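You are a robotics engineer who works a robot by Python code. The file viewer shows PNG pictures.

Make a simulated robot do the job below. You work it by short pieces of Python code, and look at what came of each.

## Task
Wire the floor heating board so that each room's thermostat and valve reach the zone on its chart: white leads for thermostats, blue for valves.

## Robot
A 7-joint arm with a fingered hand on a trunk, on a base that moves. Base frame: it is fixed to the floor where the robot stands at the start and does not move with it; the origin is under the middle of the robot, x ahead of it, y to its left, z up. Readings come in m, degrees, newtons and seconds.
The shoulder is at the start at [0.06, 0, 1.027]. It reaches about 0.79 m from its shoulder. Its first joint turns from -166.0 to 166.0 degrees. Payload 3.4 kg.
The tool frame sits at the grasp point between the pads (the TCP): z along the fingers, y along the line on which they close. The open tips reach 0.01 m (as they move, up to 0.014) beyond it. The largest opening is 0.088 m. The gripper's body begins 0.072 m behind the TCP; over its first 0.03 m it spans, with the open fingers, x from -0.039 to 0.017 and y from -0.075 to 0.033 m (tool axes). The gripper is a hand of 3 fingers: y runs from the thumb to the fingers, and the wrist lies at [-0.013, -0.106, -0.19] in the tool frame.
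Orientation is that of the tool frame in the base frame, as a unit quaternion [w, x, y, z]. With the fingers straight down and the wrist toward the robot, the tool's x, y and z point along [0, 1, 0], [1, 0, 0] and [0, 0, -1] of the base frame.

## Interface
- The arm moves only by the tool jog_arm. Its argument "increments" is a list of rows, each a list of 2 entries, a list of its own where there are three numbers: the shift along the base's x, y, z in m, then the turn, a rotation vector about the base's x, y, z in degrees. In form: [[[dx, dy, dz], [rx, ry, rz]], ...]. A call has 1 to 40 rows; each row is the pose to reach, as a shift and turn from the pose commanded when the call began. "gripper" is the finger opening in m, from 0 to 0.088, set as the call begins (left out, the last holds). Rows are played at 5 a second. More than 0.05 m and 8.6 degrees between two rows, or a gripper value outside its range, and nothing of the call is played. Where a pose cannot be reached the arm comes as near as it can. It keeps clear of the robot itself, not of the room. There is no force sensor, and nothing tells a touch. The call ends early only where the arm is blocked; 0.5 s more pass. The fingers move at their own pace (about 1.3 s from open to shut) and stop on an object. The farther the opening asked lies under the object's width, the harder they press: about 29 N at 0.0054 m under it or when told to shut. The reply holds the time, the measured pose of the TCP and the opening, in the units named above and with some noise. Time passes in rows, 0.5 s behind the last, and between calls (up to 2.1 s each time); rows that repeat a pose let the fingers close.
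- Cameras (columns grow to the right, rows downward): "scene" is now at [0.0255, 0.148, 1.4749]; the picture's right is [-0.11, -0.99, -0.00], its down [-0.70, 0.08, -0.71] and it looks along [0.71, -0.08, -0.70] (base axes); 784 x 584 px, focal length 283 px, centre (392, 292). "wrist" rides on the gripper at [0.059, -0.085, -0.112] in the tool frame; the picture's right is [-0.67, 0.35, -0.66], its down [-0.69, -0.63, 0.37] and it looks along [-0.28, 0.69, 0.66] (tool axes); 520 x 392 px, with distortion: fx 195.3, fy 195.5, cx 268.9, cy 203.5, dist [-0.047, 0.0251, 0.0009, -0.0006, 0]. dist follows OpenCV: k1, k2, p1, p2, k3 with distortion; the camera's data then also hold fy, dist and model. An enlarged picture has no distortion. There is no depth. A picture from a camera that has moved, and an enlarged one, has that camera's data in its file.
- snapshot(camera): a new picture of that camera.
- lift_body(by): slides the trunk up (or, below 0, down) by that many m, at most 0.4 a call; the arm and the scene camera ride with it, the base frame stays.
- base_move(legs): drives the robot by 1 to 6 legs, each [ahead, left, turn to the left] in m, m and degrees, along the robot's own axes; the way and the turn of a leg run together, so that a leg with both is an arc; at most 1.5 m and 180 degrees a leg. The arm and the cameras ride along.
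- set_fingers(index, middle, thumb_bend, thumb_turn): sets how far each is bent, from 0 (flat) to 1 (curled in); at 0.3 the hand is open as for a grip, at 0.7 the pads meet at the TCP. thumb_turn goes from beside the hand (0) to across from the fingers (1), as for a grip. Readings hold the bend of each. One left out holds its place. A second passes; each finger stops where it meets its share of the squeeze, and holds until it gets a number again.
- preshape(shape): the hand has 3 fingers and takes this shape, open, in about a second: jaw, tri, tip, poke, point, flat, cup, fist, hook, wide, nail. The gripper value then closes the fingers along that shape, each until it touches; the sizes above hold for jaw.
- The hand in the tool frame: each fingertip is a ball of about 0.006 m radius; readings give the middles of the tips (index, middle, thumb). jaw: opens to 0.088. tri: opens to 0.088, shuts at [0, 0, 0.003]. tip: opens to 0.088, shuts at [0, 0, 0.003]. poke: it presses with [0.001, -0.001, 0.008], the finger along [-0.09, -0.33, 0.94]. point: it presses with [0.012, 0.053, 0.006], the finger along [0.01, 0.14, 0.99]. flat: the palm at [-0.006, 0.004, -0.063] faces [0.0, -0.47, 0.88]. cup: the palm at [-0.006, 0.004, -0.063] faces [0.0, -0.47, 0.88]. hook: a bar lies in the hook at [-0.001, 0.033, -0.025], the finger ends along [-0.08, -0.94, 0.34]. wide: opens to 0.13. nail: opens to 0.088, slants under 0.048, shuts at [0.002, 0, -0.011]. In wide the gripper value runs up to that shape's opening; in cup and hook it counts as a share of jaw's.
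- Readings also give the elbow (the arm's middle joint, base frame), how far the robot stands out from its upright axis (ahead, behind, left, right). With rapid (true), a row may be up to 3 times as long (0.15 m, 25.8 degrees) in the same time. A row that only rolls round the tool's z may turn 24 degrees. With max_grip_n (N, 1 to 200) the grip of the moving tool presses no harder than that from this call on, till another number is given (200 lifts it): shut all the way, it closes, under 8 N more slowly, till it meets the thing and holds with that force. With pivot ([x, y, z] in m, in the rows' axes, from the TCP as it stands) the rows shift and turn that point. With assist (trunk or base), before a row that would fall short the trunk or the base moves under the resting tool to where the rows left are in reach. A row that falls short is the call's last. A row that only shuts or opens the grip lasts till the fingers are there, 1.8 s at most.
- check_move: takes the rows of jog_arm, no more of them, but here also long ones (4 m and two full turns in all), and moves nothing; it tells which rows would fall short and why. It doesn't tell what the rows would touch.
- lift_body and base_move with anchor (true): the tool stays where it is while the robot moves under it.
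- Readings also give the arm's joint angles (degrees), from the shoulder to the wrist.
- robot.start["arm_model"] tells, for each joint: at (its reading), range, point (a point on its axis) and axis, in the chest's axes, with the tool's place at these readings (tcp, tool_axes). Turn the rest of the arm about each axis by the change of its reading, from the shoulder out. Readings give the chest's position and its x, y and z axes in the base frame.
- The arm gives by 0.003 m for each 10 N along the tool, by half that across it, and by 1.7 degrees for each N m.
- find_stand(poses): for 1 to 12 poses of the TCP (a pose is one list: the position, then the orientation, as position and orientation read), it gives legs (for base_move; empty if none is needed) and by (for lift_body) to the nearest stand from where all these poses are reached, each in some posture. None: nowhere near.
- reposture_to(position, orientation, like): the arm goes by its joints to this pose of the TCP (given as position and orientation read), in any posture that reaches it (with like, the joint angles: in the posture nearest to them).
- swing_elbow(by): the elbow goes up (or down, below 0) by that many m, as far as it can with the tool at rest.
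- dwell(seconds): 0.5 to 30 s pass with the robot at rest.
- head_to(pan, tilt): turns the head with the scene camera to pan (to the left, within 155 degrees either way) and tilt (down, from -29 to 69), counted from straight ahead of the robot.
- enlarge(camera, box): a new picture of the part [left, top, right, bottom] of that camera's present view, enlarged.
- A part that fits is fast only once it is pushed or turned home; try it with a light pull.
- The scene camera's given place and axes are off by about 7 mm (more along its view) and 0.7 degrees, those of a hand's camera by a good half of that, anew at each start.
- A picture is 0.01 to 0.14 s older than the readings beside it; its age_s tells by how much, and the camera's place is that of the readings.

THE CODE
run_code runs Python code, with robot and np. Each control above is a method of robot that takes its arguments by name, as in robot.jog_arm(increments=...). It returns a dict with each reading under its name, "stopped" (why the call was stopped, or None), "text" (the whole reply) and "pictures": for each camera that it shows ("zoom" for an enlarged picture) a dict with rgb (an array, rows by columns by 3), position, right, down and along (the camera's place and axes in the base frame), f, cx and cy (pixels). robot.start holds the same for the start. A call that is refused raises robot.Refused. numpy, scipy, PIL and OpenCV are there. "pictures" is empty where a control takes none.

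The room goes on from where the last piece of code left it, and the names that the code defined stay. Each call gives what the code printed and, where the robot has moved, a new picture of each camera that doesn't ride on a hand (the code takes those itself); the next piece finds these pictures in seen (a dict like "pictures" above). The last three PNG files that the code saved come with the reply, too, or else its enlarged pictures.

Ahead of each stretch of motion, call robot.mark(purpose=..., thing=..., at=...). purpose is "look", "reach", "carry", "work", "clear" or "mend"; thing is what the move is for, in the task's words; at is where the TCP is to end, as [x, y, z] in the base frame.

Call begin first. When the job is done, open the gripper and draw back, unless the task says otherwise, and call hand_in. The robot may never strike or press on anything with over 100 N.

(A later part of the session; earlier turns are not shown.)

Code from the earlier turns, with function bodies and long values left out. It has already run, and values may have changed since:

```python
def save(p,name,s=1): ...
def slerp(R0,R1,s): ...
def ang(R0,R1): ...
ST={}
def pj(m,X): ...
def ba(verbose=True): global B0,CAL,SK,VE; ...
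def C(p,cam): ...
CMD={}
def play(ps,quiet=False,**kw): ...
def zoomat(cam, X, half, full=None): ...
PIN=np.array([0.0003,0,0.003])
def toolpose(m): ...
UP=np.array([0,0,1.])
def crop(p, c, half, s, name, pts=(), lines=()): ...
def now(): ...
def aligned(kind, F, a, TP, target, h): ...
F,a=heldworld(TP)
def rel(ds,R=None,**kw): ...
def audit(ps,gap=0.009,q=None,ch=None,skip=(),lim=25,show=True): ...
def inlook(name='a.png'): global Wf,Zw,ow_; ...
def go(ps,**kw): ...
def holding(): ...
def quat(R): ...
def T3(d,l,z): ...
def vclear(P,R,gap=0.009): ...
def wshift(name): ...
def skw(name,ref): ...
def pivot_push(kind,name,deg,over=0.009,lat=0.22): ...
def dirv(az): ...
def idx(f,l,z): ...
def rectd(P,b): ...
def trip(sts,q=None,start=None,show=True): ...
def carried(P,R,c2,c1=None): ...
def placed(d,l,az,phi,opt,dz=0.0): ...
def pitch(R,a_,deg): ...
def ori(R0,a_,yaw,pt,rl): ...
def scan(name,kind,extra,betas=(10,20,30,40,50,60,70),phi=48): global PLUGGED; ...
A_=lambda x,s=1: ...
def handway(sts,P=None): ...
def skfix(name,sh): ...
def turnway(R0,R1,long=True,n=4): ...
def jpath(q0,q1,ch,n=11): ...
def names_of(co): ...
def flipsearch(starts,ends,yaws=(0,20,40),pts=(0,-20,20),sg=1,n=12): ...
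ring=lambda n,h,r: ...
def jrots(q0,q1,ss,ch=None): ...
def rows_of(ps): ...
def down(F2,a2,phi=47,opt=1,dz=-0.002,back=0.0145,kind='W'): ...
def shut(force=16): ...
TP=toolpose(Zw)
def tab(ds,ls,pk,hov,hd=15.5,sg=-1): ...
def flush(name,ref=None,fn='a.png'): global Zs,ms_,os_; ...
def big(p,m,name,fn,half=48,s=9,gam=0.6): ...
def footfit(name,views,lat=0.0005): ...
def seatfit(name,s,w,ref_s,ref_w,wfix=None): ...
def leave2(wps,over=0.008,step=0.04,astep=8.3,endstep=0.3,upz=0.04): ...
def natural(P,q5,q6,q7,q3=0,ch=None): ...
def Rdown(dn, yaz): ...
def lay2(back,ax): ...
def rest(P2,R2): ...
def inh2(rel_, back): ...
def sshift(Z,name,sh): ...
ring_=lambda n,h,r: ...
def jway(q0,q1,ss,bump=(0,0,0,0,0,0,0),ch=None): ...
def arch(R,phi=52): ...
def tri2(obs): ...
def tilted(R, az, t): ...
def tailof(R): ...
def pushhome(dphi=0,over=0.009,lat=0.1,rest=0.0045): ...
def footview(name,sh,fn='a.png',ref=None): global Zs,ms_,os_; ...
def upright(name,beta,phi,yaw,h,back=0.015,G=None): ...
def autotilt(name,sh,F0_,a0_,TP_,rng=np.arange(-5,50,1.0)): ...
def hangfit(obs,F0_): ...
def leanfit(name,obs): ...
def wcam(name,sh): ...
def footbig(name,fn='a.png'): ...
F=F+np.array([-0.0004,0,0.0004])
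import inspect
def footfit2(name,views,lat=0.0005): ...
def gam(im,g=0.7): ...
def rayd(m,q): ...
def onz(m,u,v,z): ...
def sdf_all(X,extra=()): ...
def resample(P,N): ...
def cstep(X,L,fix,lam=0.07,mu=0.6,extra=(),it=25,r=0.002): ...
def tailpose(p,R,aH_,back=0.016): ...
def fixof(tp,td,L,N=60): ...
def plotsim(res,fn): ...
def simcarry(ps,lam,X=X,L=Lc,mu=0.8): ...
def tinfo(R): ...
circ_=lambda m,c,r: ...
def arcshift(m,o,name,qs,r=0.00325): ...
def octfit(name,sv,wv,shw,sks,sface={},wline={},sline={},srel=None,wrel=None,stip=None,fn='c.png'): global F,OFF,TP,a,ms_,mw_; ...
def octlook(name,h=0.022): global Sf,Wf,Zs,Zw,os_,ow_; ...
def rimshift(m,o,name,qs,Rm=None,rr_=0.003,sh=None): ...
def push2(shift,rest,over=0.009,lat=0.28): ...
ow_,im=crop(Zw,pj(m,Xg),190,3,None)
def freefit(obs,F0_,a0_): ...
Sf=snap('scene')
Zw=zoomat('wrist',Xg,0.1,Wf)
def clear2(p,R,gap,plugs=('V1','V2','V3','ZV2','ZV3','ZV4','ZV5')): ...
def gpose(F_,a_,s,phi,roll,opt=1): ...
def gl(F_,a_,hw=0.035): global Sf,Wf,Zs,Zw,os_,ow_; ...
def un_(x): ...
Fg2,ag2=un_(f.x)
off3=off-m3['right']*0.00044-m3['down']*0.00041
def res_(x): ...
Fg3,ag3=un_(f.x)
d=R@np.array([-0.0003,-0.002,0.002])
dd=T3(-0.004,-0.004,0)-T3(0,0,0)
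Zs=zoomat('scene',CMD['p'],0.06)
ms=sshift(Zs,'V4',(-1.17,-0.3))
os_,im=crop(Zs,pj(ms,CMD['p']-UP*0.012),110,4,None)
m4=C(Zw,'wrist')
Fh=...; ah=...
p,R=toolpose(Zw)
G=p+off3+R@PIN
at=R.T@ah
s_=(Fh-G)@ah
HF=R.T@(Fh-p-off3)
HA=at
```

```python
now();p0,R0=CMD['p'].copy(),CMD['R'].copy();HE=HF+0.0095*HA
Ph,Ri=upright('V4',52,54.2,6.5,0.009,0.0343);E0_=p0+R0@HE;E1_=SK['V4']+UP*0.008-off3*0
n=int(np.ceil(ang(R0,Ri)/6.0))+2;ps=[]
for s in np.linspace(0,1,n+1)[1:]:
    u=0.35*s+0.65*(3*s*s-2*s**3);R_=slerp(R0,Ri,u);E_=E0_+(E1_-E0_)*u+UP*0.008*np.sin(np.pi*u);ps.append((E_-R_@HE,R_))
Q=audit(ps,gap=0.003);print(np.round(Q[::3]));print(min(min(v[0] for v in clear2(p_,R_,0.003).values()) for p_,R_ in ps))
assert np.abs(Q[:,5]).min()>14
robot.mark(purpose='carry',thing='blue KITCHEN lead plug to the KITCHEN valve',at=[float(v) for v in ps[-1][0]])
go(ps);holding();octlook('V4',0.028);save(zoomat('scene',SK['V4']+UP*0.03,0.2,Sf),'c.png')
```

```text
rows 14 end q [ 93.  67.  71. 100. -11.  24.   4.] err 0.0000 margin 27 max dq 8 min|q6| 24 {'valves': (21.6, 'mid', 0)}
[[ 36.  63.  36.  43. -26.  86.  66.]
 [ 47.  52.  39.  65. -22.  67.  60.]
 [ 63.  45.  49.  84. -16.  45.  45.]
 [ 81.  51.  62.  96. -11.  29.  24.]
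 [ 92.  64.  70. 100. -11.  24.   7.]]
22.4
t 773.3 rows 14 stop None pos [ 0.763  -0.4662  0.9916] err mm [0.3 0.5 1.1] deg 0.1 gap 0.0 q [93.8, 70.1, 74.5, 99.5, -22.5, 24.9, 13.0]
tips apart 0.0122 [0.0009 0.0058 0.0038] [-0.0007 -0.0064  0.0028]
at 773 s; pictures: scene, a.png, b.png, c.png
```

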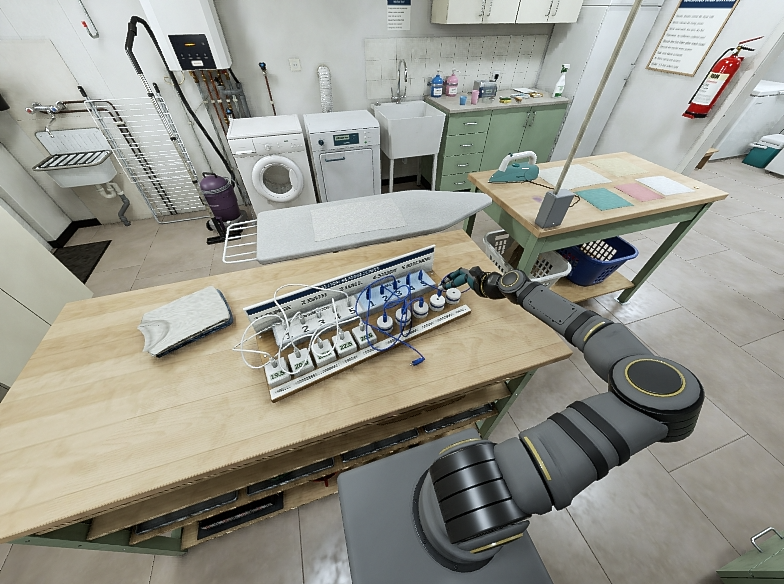

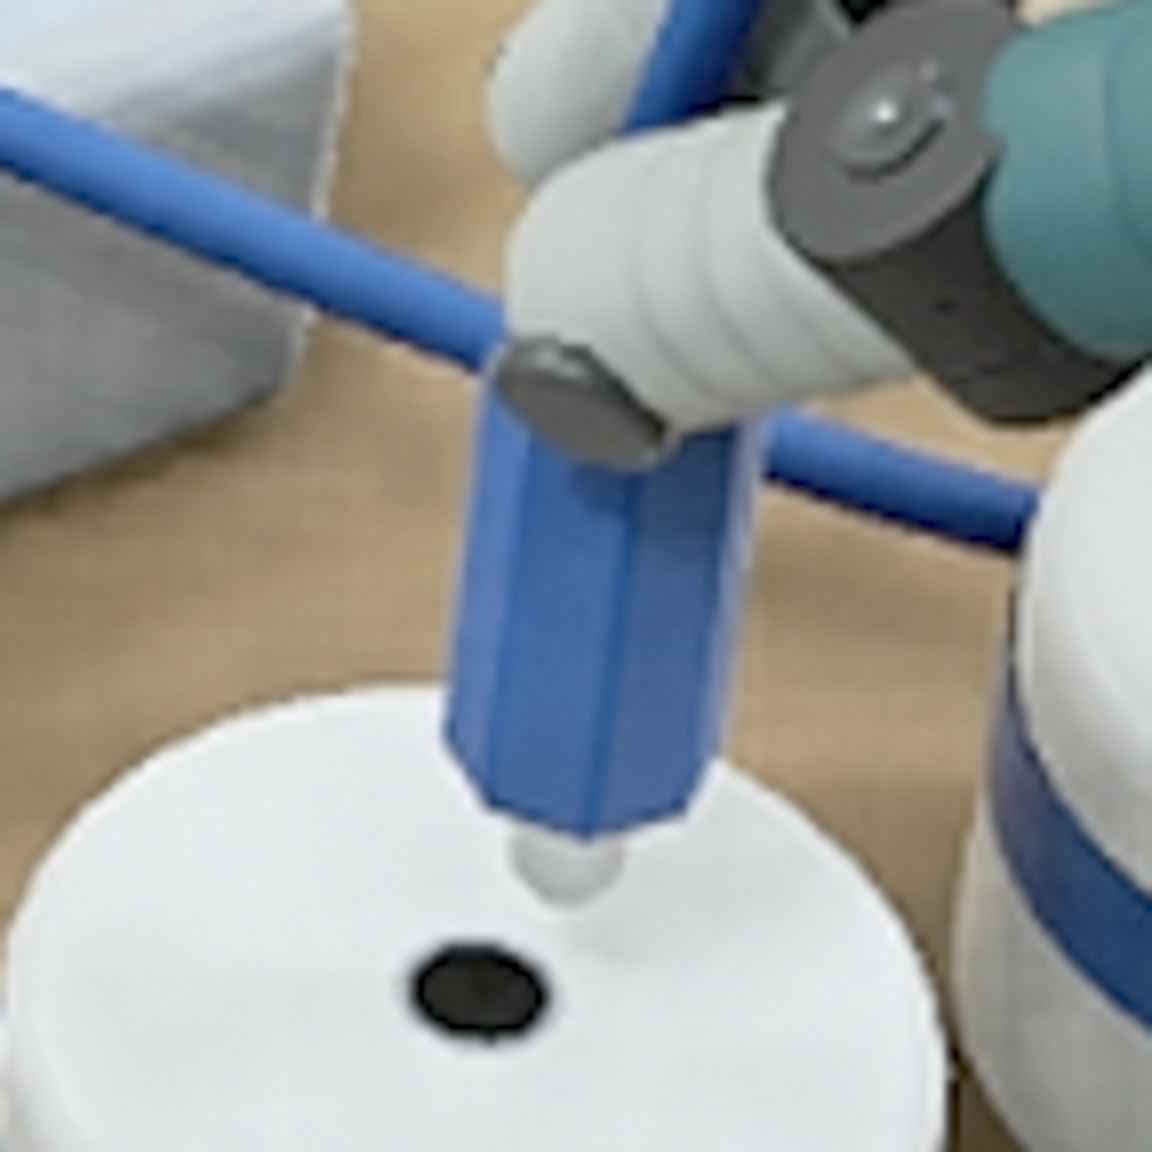

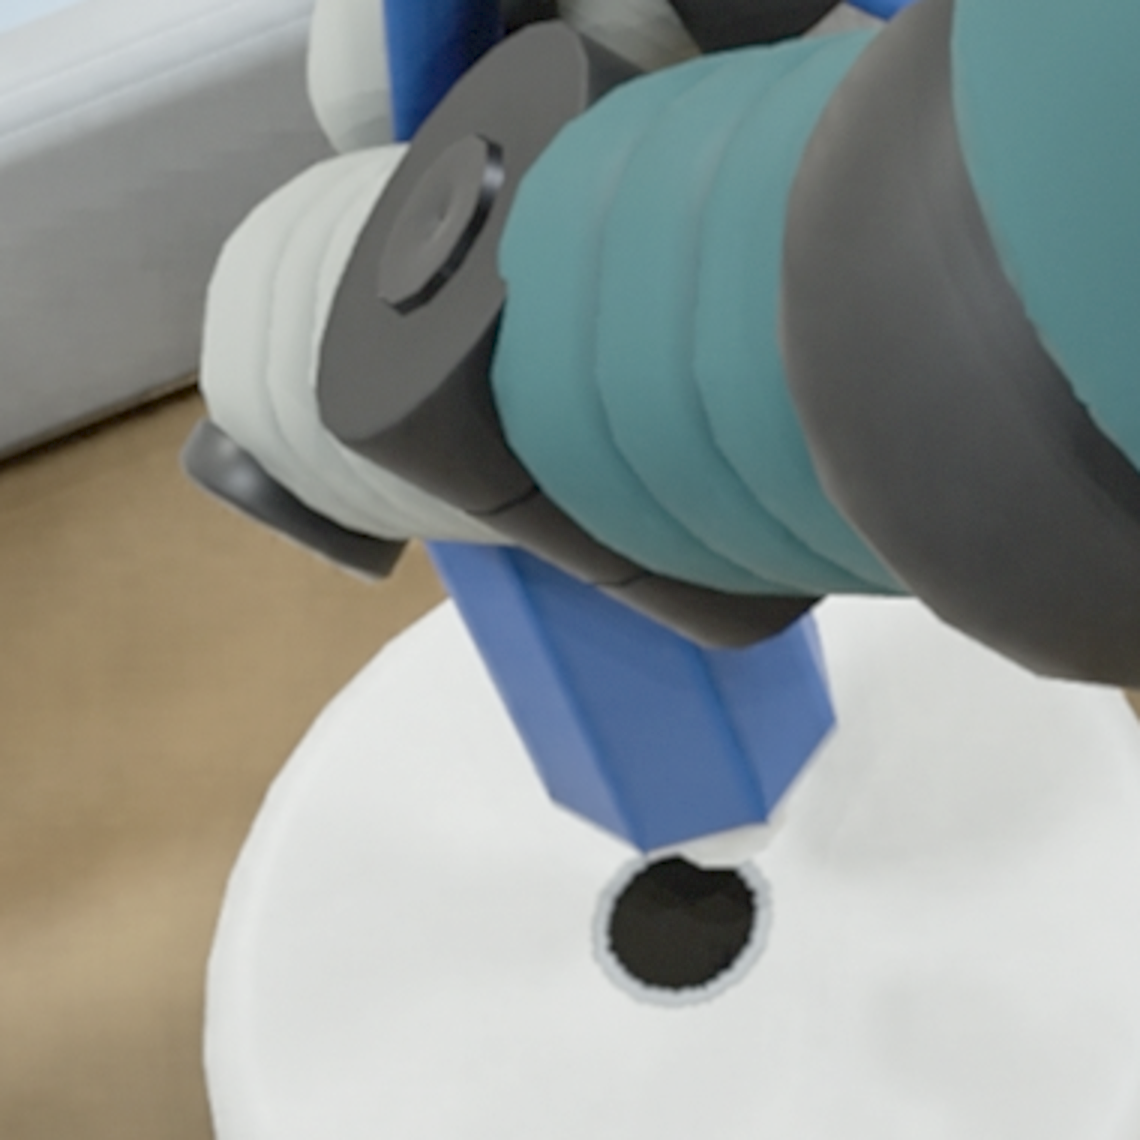

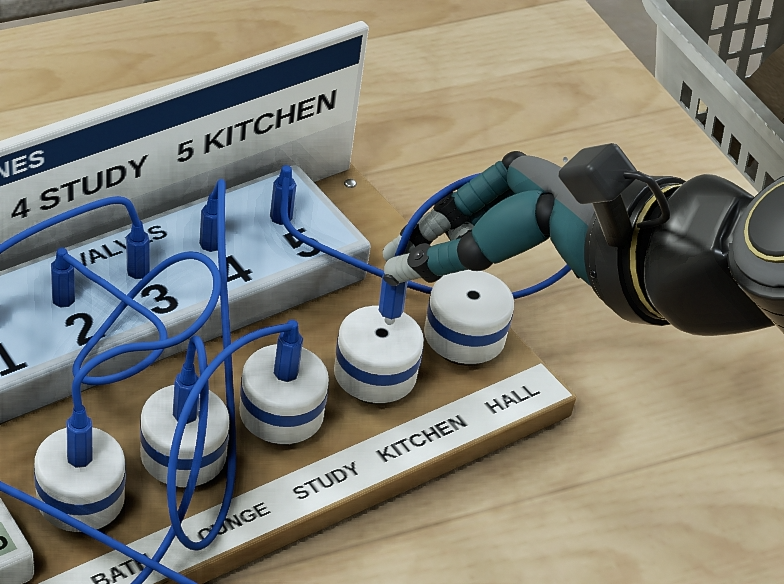

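```python
src=inspect.getsource(octfit).replace("stip=None,","stip=None,wface={},back=0.016,").replace("        for k,q in wline.items()","        for k,q in wface.items(): pt(mw_,ow_,V(k,0),q,0.00012)\n        for k,q in wline.items()").replace("DN*0.016","DN*back")
exec(src)
shw=arcshift(C(Zw,'wrist'),ow_,'V4',[(608,930),(630,975),(680,992),(730,972),(757,915),(622,880),(740,873)])
octfit('V4',{},{},shw,(479,991),sface={0:(443,738),1:(487,805),2:(585,840),3:(687,815),4:(722,752)},sline={0:(482,375),1:(530,430),2:(637,480),3:(733,432)},stip=(567,848),wface={1:(552,800),2:(645,853),3:(768,821),4:(836,718)},wline={1:(425,542),2:(512,548),3:(698,645)},back=0.034)
G=TP[0]+TP[1]@PIN;print('axis - pinch in tool',TP[1].T@(F-((F-G)@a)*a-G))
```

```text
shift [-1.4044 -0.0441] [-0.03 -0.04  0.04  0.09  0.04  0.15 -0.04]
scene socket shift mm [-1.2304 -0.4178]
res [-0.4  0.  -1.2  0.1 -0.4  0.8  0.7 -0.1 -0.2 -0.5 -0.3 -1.9 -0.5  0.5  0.9  0.3  0.  -0.2  0.3  1.4 -1.4  0.5  0.6  0.4 -0.2  0.8 -0.7 -0.1 -1.5]
r 6.46 back -25.5 sd mm [0.12 0.06 0.16] deg [0.5 0.2]
pin end - socket mm [ 1.1537 -3.3198  5.6824] axis [-0.027  -0.0293 -0.9992] phi 56.1 yaw 5.4 pinch behind 0.0368
axis - pinch in tool [ 0.0001  0.0015 -0.0001]
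at 773 s; pictures: c.png
```

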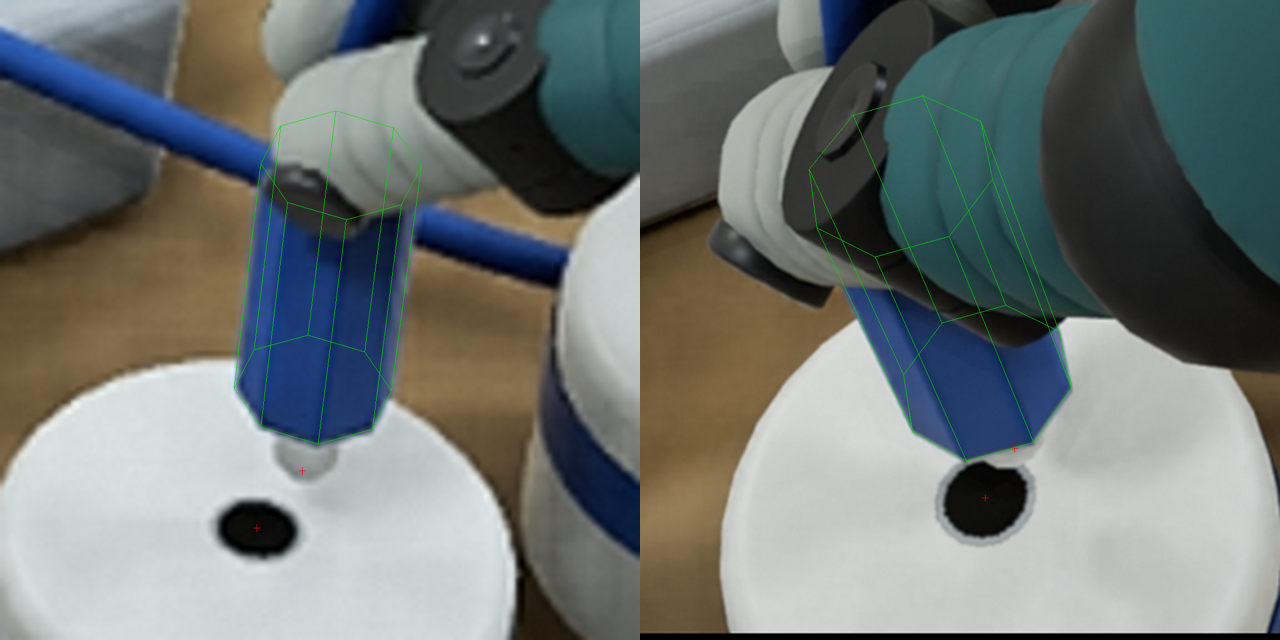

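```python
def enter(name,hs=(0.0042,0.0028,0.001,-0.0012,-0.0032),ks=(0.6,1,1,1,1)):
    Pa,Ra=aligned('B',F,a,TP,SK[name],0);dR=Ra@TP[1].T;h0=(F+0.0095*a-SK[name])[2];p0,R0=CMD['p'].copy(),CMD['R'].copy();d=Pa+UP*h0-TP[0]
    ps=[(p0+d*k+UP*(h-h0),slerp(R0,dR@R0,k)) for h,k in zip(hs,ks)]
    pb=np.array(ST['position']);r=play(ps);print('moved',(np.array(r['position'])-pb)*1000,'asked',(ps[-1][0]-p0)*1000)
robot.mark(purpose='work',thing='blue lead plug into the KITCHEN valve socket',at=[float(v) for v in CMD['p']-UP*0.018])
enter('V4');octlook('V4',0.02)
```

```text
t 774.6 rows 5 stop None pos [ 0.7613 -0.4649  0.9831] err mm [ 1.1 -0.1  1.6] deg 0.2 gap 0.0 q [94.9, 73.8, 74.9, 100.4, -22.7, 23.5, 10.5]
moved [-1.7  1.3 -8.5] asked [-2.4452  1.9175 -8.9634]
at 775 s; pictures: scene, a.png, b.png
```

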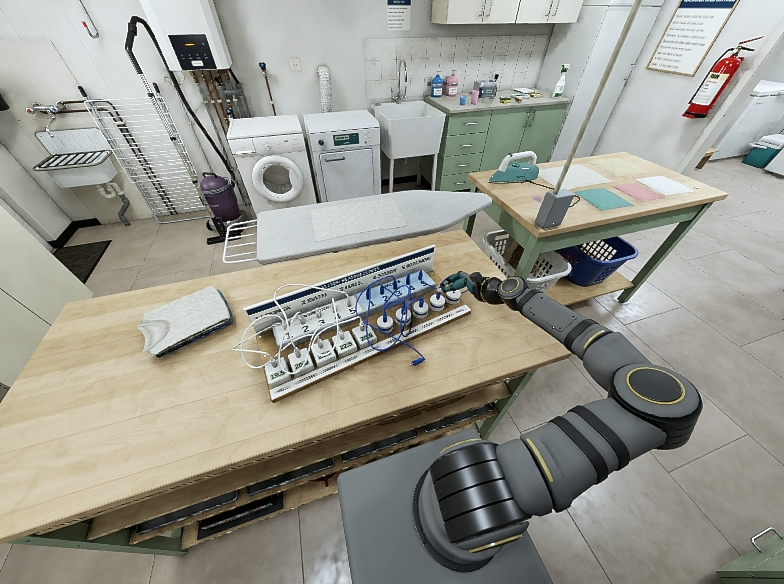

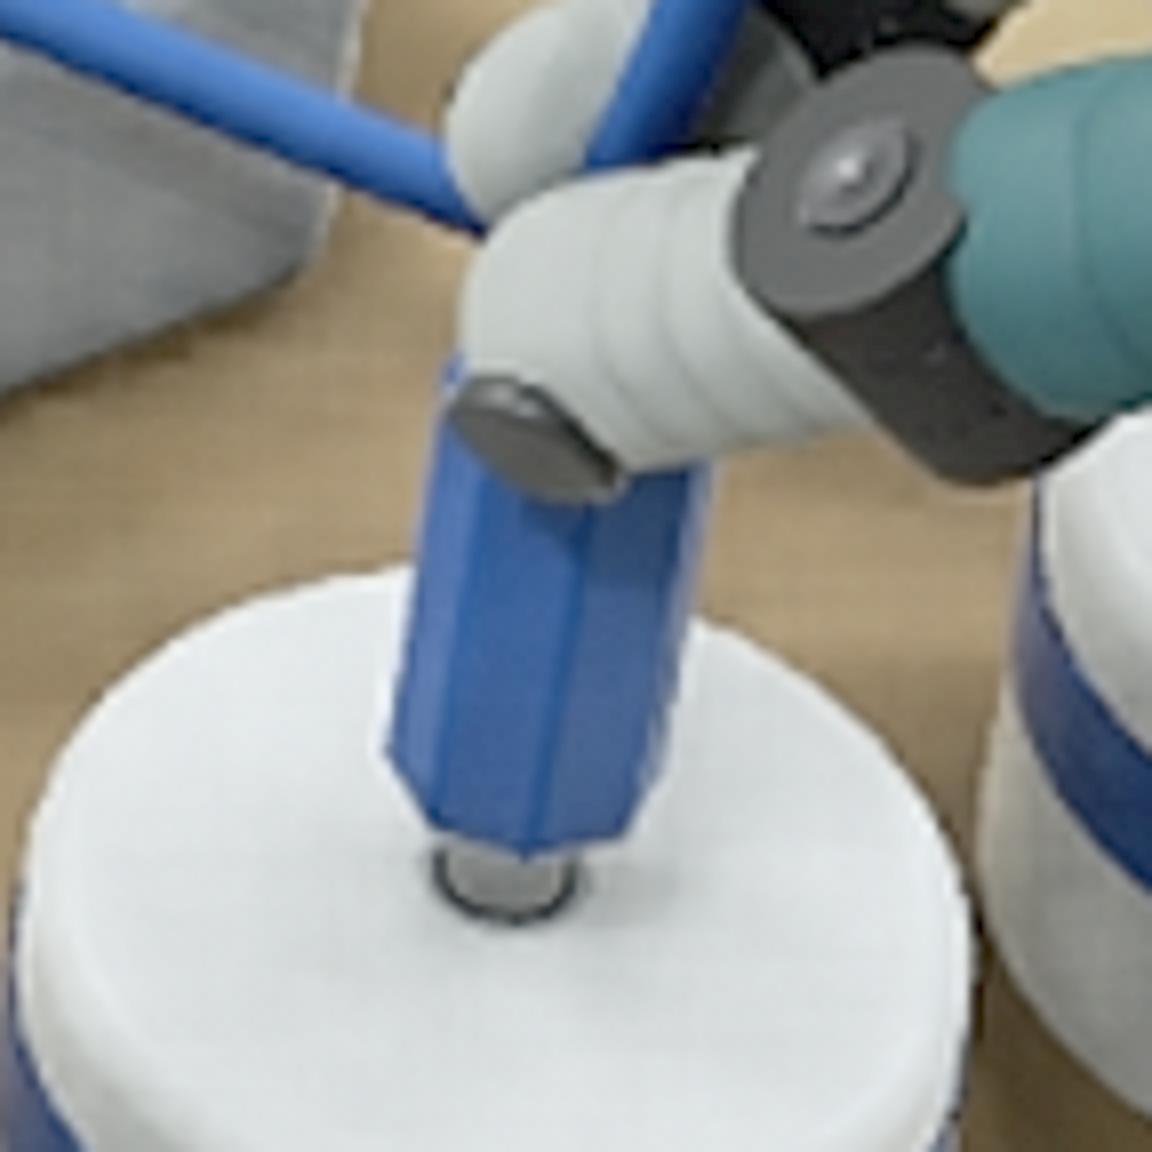

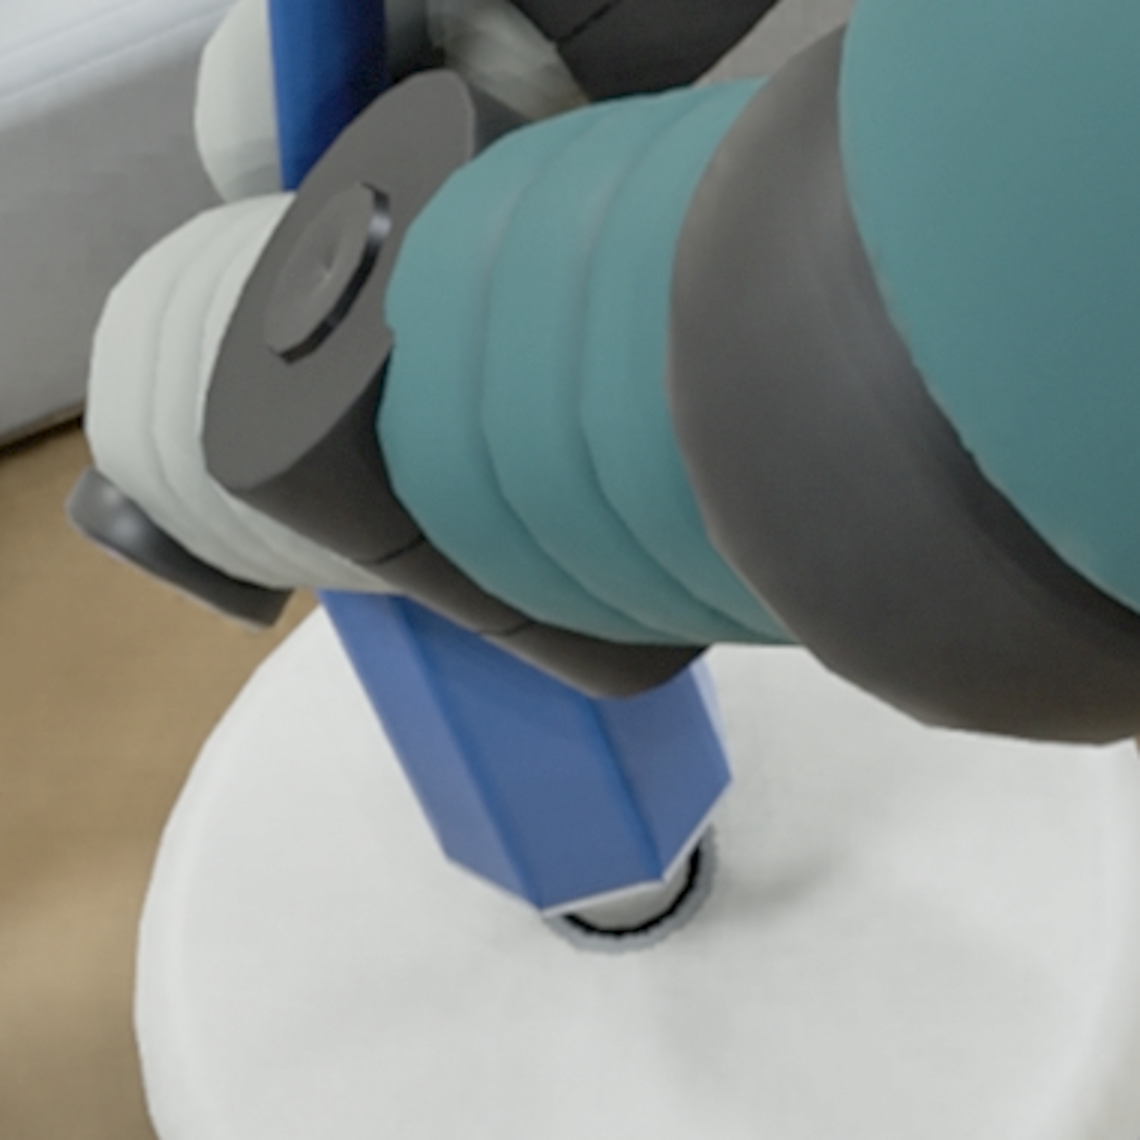

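```python
shw=arcshift(C(Zw,'wrist'),ow_,'V4',[(563,917),(590,932),(625,936),(660,923),(688,893),(701,850)])
octfit('V4',{},{},shw,(506,873),sface={0:(387,752),1:(428,822),2:(525,857),3:(628,836),4:(665,770)},sline={0:(445,385),1:(485,480),2:(590,510),3:(692,470)},wface={1:(447,857),2:(541,911),3:(664,879),4:(732,779)},wline={1:(318,592),2:(402,597),3:(590,697)},back=0.036)
print('face',(F-SK['V4'])*1000,'axis at pinch',(F-0.0365*a-SK['V4'])*1000)
```

```text
shift [-2.3604  0.7668] [ 0.03 -0.02  0.03  0.01 -0.06  0.07]
scene socket shift mm [-1.1135 -0.2962]
res [-0.3  0.  -0.8  0.2  0.2  0.9  1.2  0.9  0.   0.1 -0.2 -0.7 -0.7 -0.4  0.1 -0.4 -0.4 -0.4  0.6  0.2 -1.   0.5  0.5  0.4 -0.3 -0.1 -0.2]
r 6.47 back -25.5 sd mm [0.13 0.07 0.16] deg [0.5 0.2]
pin end - socket mm [ 0.0375  0.0465 -1.9229] axis [-0.0017 -0.0014 -1.    ] phi 56.4 yaw 5.2 pinch behind 0.0360
face [0.0539 0.0598 7.577 ] axis at pinch [ 0.1169  0.111  44.0769]
at 775 s; pictures: c.png
```

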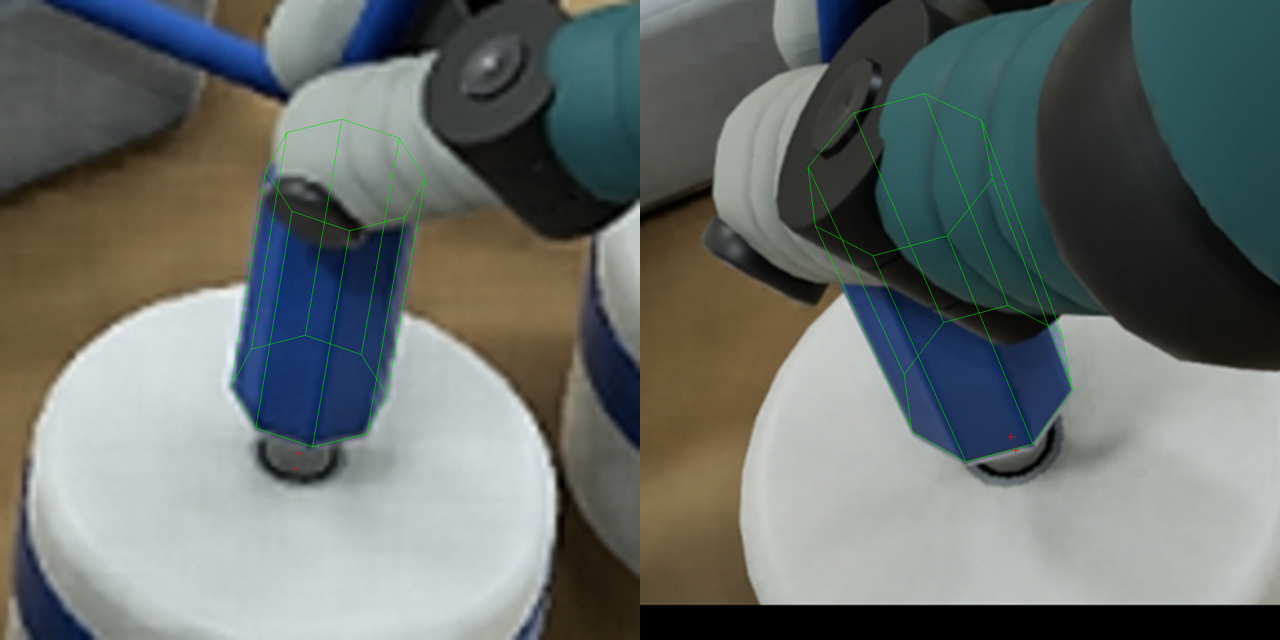

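```python
zh=CMD['R'][:,2]*[1,1,0];zh/=np.linalg.norm(zh);pb=np.array(ST['position'])
r=rel([-UP*d_+zh*l_ for d_,l_ in((0.002,0),(0.0045,0.0004),(0.007,0.0008),(0.0095,0.0012),(0.0115,0.0015),(0.0125,0.0017))])
print('moved',(np.array(r['position'])-pb)*1000);holding();octlook('V4',0.018)
```

```text
t 776.1 rows 6 stop None pos [ 0.7613 -0.4631  0.975 ] err mm [ 0.8 -0.   6. ] deg 0.3 gap 0.0 q [94.5, 74.9, 74.0, 100.4, -23.0, 22.5, 9.7]
moved [ 0.   1.8 -8.1]
tips apart 0.0071 [0.0019 0.0013 0.0031] [ 0.0028 -0.0058  0.0021]
at 776 s; pictures: scene, a.png, b.png
```

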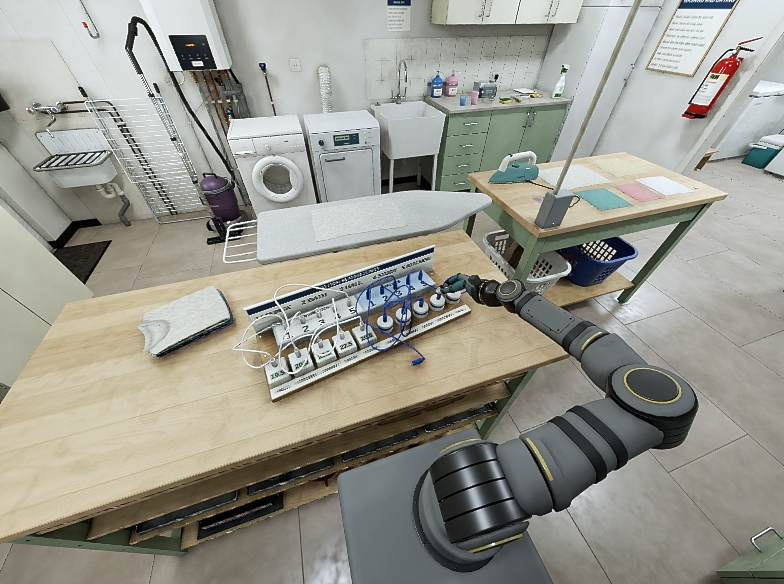

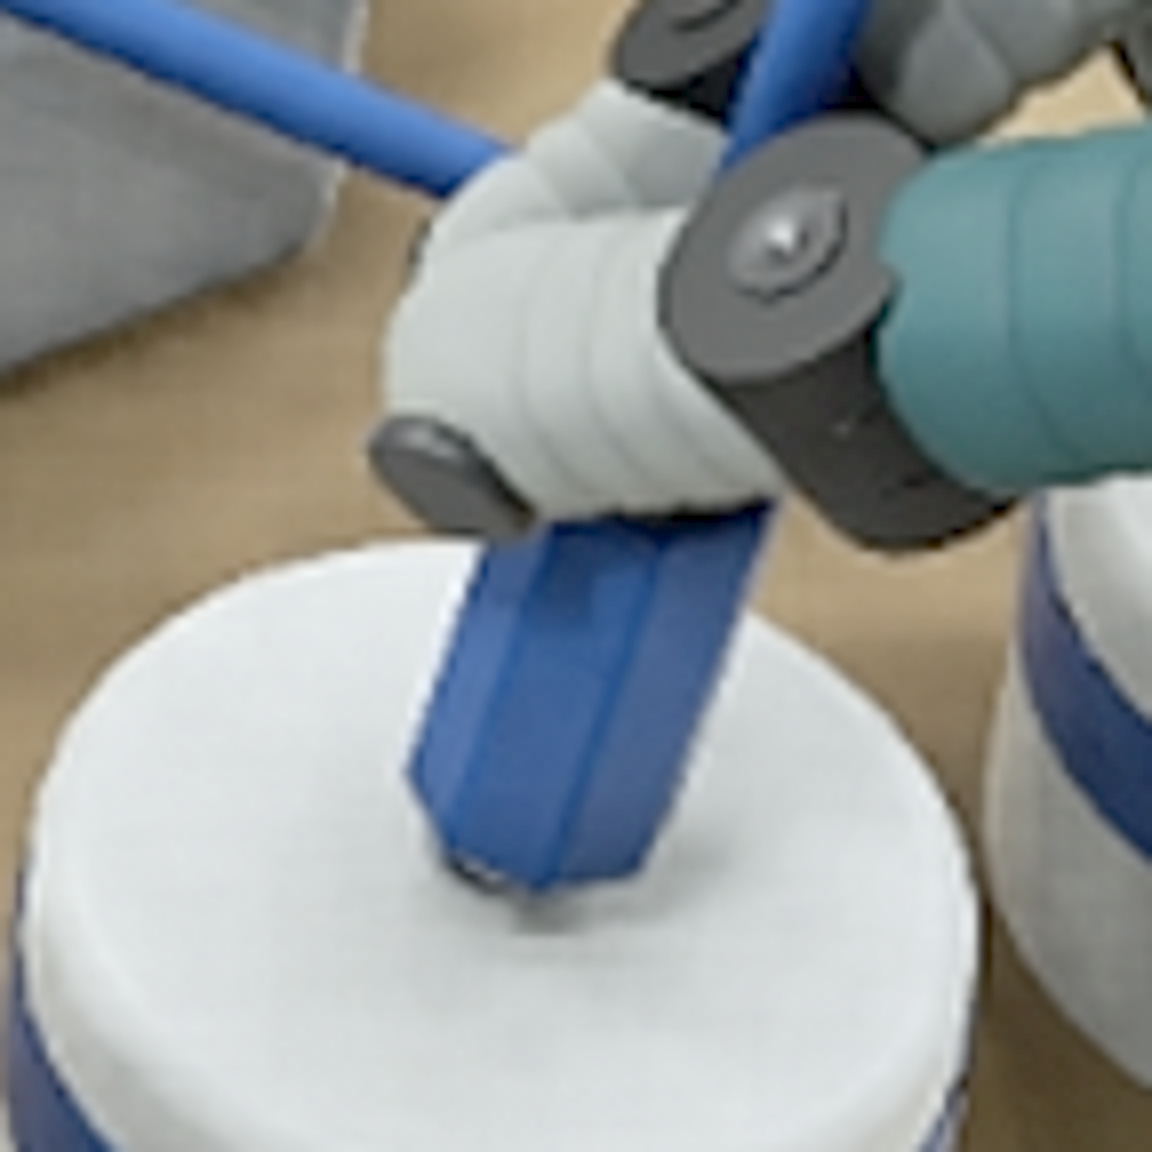

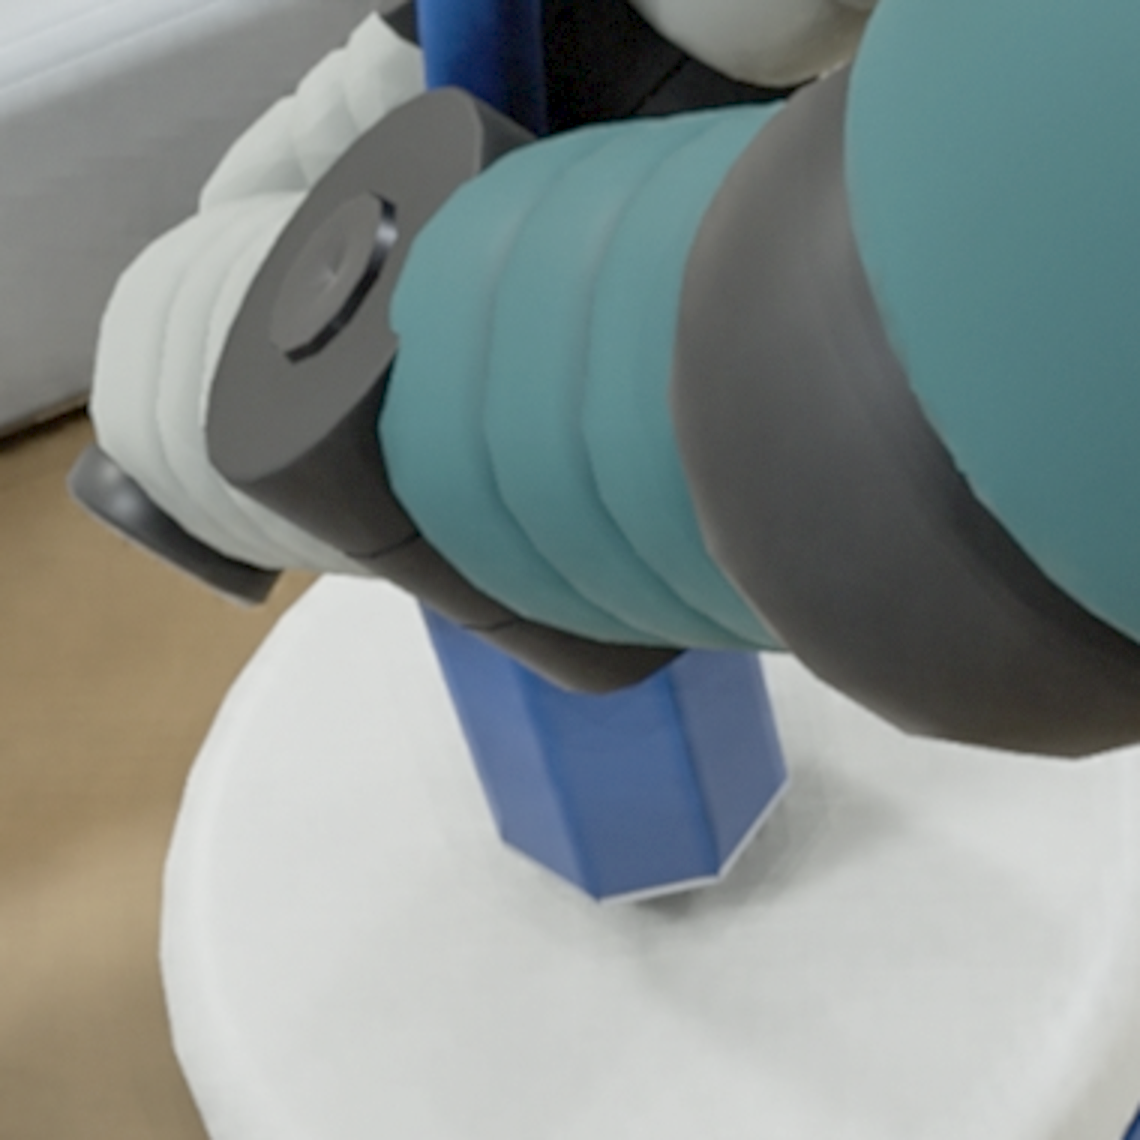

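```python
x1=rimshift(C(Zw,'wrist'),ow_,'V4',[(320,578),(270,632),(222,705),(188,782),(165,865),(161,955),(175,1050)],Rm=0.0188);shw=x1[:2]
octfit('V4',{},{},shw,(-1.15,-0.33,0),sface={0:(407,772),1:(447,850),2:(542,890),3:(642,872)},sline={0:(483,545),1:(555,525),2:(660,540)},wface={1:(502,840),2:(598,901),3:(719,876),4:(790,777)},wline={1:(419,602),2:(520,665),3:(668,672),4:(757,653)},back=0.033)
p,R=TP;zh=R[:,2]*[1,1,0];zh/=np.linalg.norm(zh);yh=np.cross(zh,UP);B_=np.c_[zh,yh,UP]
print('heading/right/up: face',(F-SK['V4'])@B_*1000,'back',(F-0.026*a-SK['V4'])@B_*1000,'pinch',(p+R@PIN-SK['V4'])@B_*1000,'lean',np.degrees(-a@B_)[:2])
for k in(0,2): print((p+R@np.array(ST['fingertips'][k])-SK['V4'])@B_*1000)
```

```text
shift [-1.0925 -0.3171  0.0195] [-0.01  0.03 -0.   -0.04  0.03 -0.03  0.02]
res [-0.8  0.  -0.9 -1.6 -0.3 -1.2  0.4 -0.5 -0.6 -0.8  0.4  1.1  0.7  0.5  0.4 -0.  -0.3  1.   0.4 -1.3  1.5 -0.6  1.4  0.2 -0.9]
r 6.42 back -25.5 sd mm [0.14 0.07 0.18] deg [0.6 0.2]
pin end - socket mm [ 0.3462  0.1622 -4.89  ] axis [ 0.0687  0.0902 -0.9936] phi 50.4 yaw 8.0 pinch behind 0.0303
heading/right/up: face [-0.7311 -0.204   4.5488] back [-3.307  -1.6366 30.3812] pinch [ 2.5145 -0.4176 35.3084] lean [-5.6765 -3.157 ]
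[ 3.399   1.0487 36.4607]
[ 3.4872 -5.9113 38.4024]
at 776 s; pictures: c.png
```

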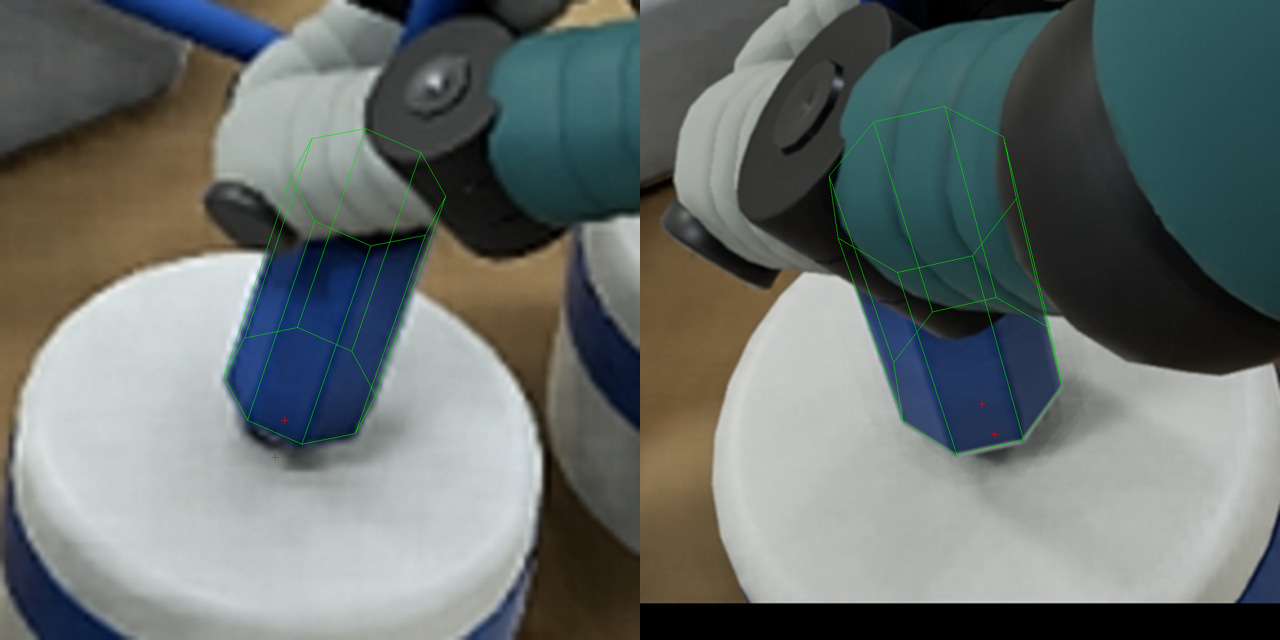

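```python
pb=np.array(ST['position'])
r=rel([B_@np.array(v)*1e-3 for v in((1.2,0.6,0.3),(2.3,1.2,0.3),(3.0,1.5,-0.3),(3.2,1.6,-1.5),(3.3,1.6,-2.8),(3.3,1.6,-3.5))])
print('moved',(np.array(r['position'])-pb)@B_*1000);holding();octlook('V4',0.018)
```

```text
t 777.6 rows 6 stop None pos [ 0.763  -0.4609  0.9702] err mm [ 0.5 -0.8  4.7] deg 0.2 gap 0.0 q [93.9, 75.1, 73.5, 100.3, -23.2, 21.9, 9.6]
moved [ 2.4205  1.3679 -4.8   ]
tips apart 0.0038 [ 0.0018 -0.001   0.0015] [ 0.003  -0.0048  0.0028]
at 778 s; pictures: scene, a.png, b.png
```

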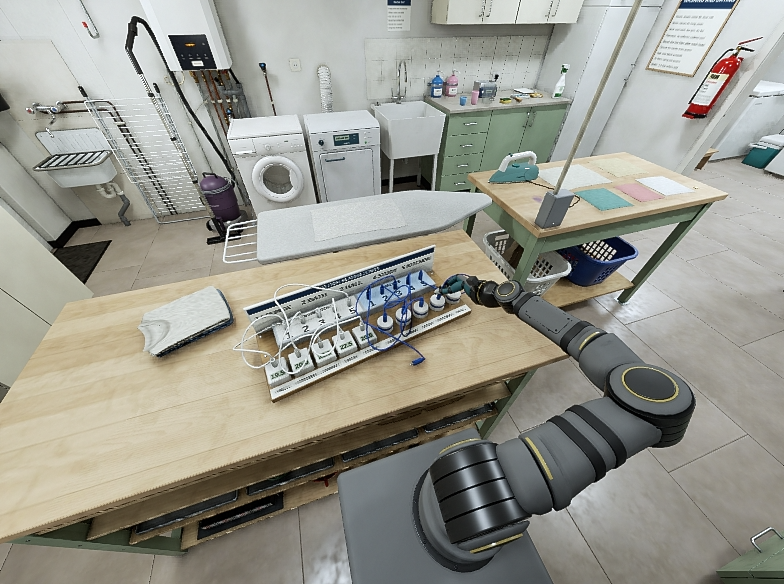

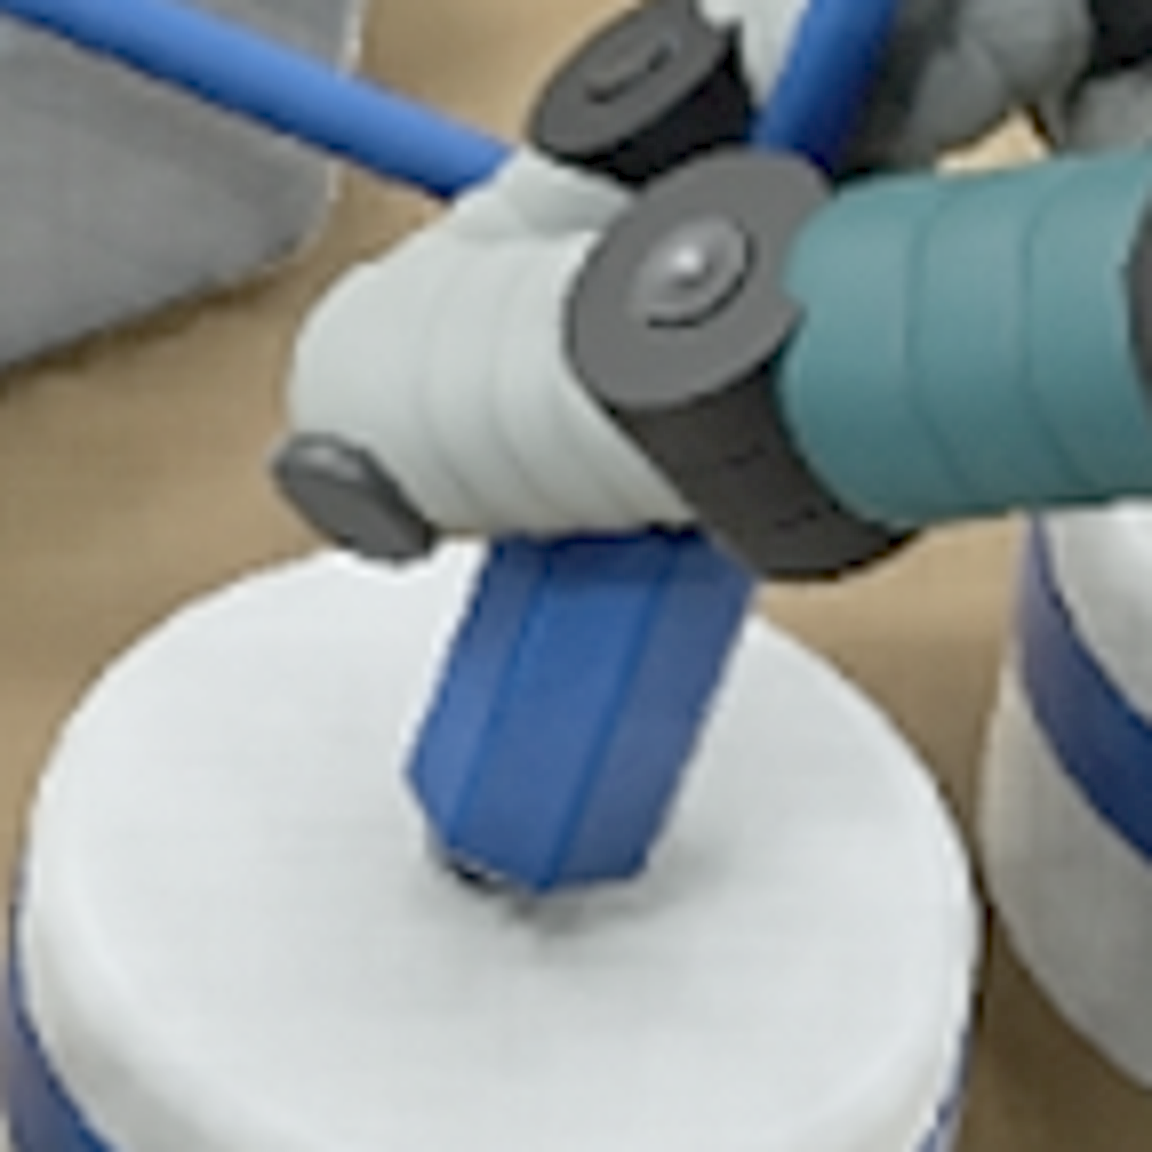

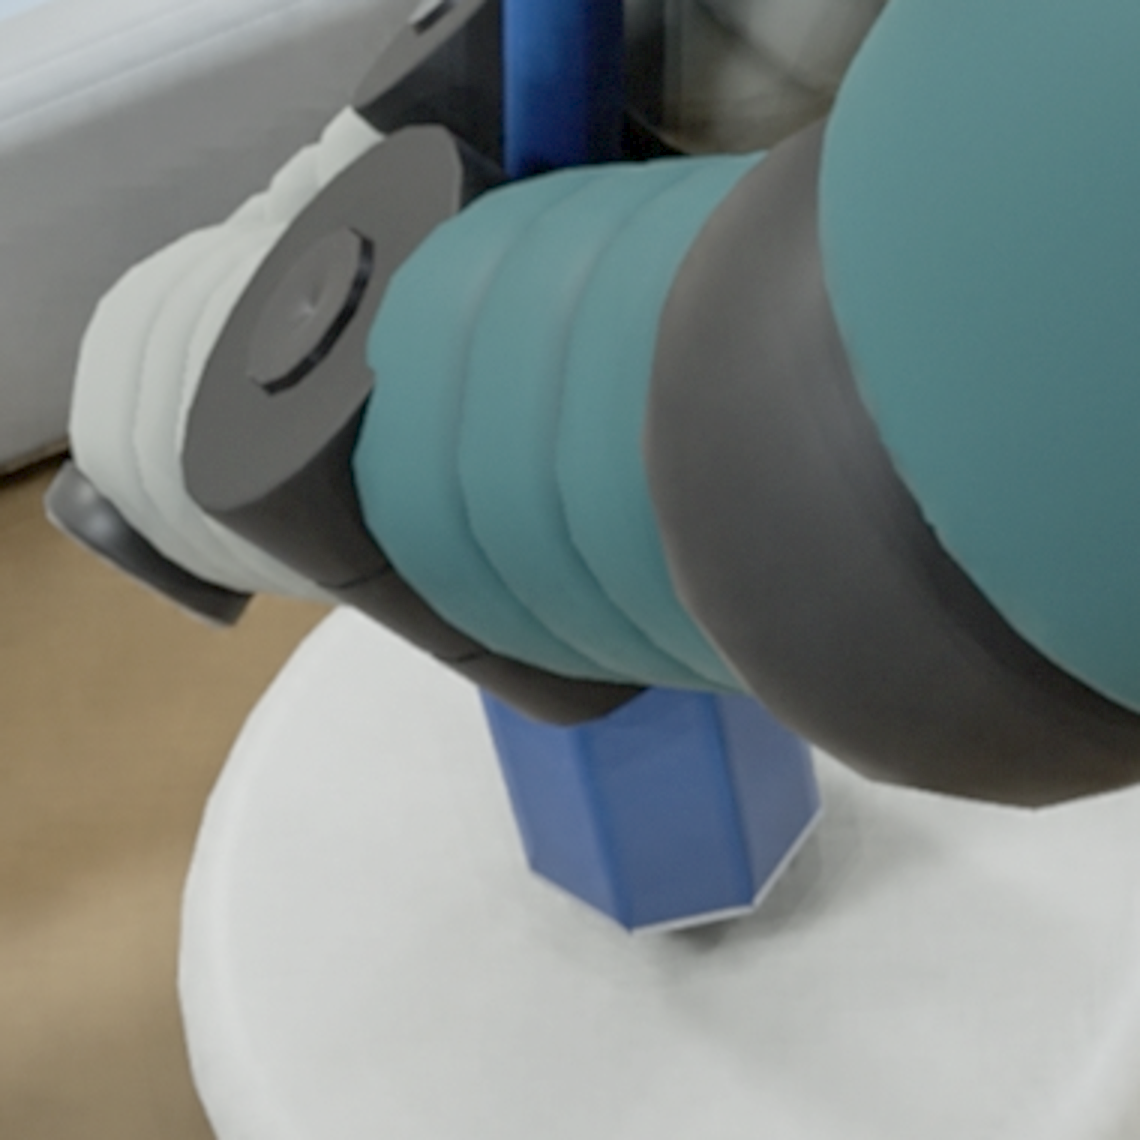

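```python
src=src.replace("    ims=[]\n","    global ROLL;ROLL=np.degrees(f.x[5])%45;print('vertex az mod 45: %.1f, tool y az mod 45: %.1f'%(ROLL,np.degrees(np.arctan2(R[1,1],R[0,1]))%45))\n    ims=[]\n");exec(src)
x1=rimshift(C(Zw,'wrist'),ow_,'V4',[(338,607),(290,657),(245,725),(208,800),(185,885),(178,980),(190,1075)],Rm=0.0188);shw=x1[:2]
octfit('V4',{},{},shw,(-1.15,-0.33,0),sface={0:(407,772),1:(447,850),2:(542,890),3:(642,872)},sline={0:(490,545),1:(555,550),2:(668,550)},wface={1:(531,869),2:(631,932),3:(753,906),4:(822,805)},wline={1:(479,688),2:(580,727),3:(712,697)},back=0.03)
p,R=TP
print('heading/right/up: face',(F-SK['V4'])@B_*1000,'back',(F-0.026*a-SK['V4'])@B_*1000,'pinch',(p+R@PIN-SK['V4'])@B_*1000,'lean',np.degrees(-a@B_)[:2])
print('cmd - actual',(CMD['p']-toolpose(Zw)[0])@B_*1000,(CMD['p']-np.array(ST['position']))@B_*1000,'OFF',OFF@B_*1000)
```

```text
shift [-0.1713  0.541   0.0195] [ 0.    0.06 -0.03 -0.   -0.04 -0.04  0.07]
res [-0.2  0.  -0.9 -0.9  0.1 -0.5  1.   0.4 -0.   0.2  0.2  0.6  0.2 -0.5  0.1 -0.6 -0.1  1.  -0.4 -0.   0.5  1.5 -0.1 -1. ]
r 6.48 back -25.5 sd mm [0.14 0.08 0.18] deg [0.6 0.3]
pin end - socket mm [ 0.5417  0.1115 -5.4297] axis [ 0.0588  0.1088 -0.9923] phi 49.3 yaw 7.3 pinch behind 0.0270
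vertex az mod 45: 39.4, tool y az mod 45: 33.5
heading/right/up: face [-0.9148  0.115   3.9974] back [-3.9324 -0.9938 29.7979] pinch [ 5.0188 -0.3746 31.8329] lean [-6.6498 -2.4435]
cmd - actual [ 1.1688  0.6558 -4.5578] [ 0.763  -0.597  -4.6612] OFF [-0.1419  0.4264  0.3465]
at 778 s; pictures: c.png
```

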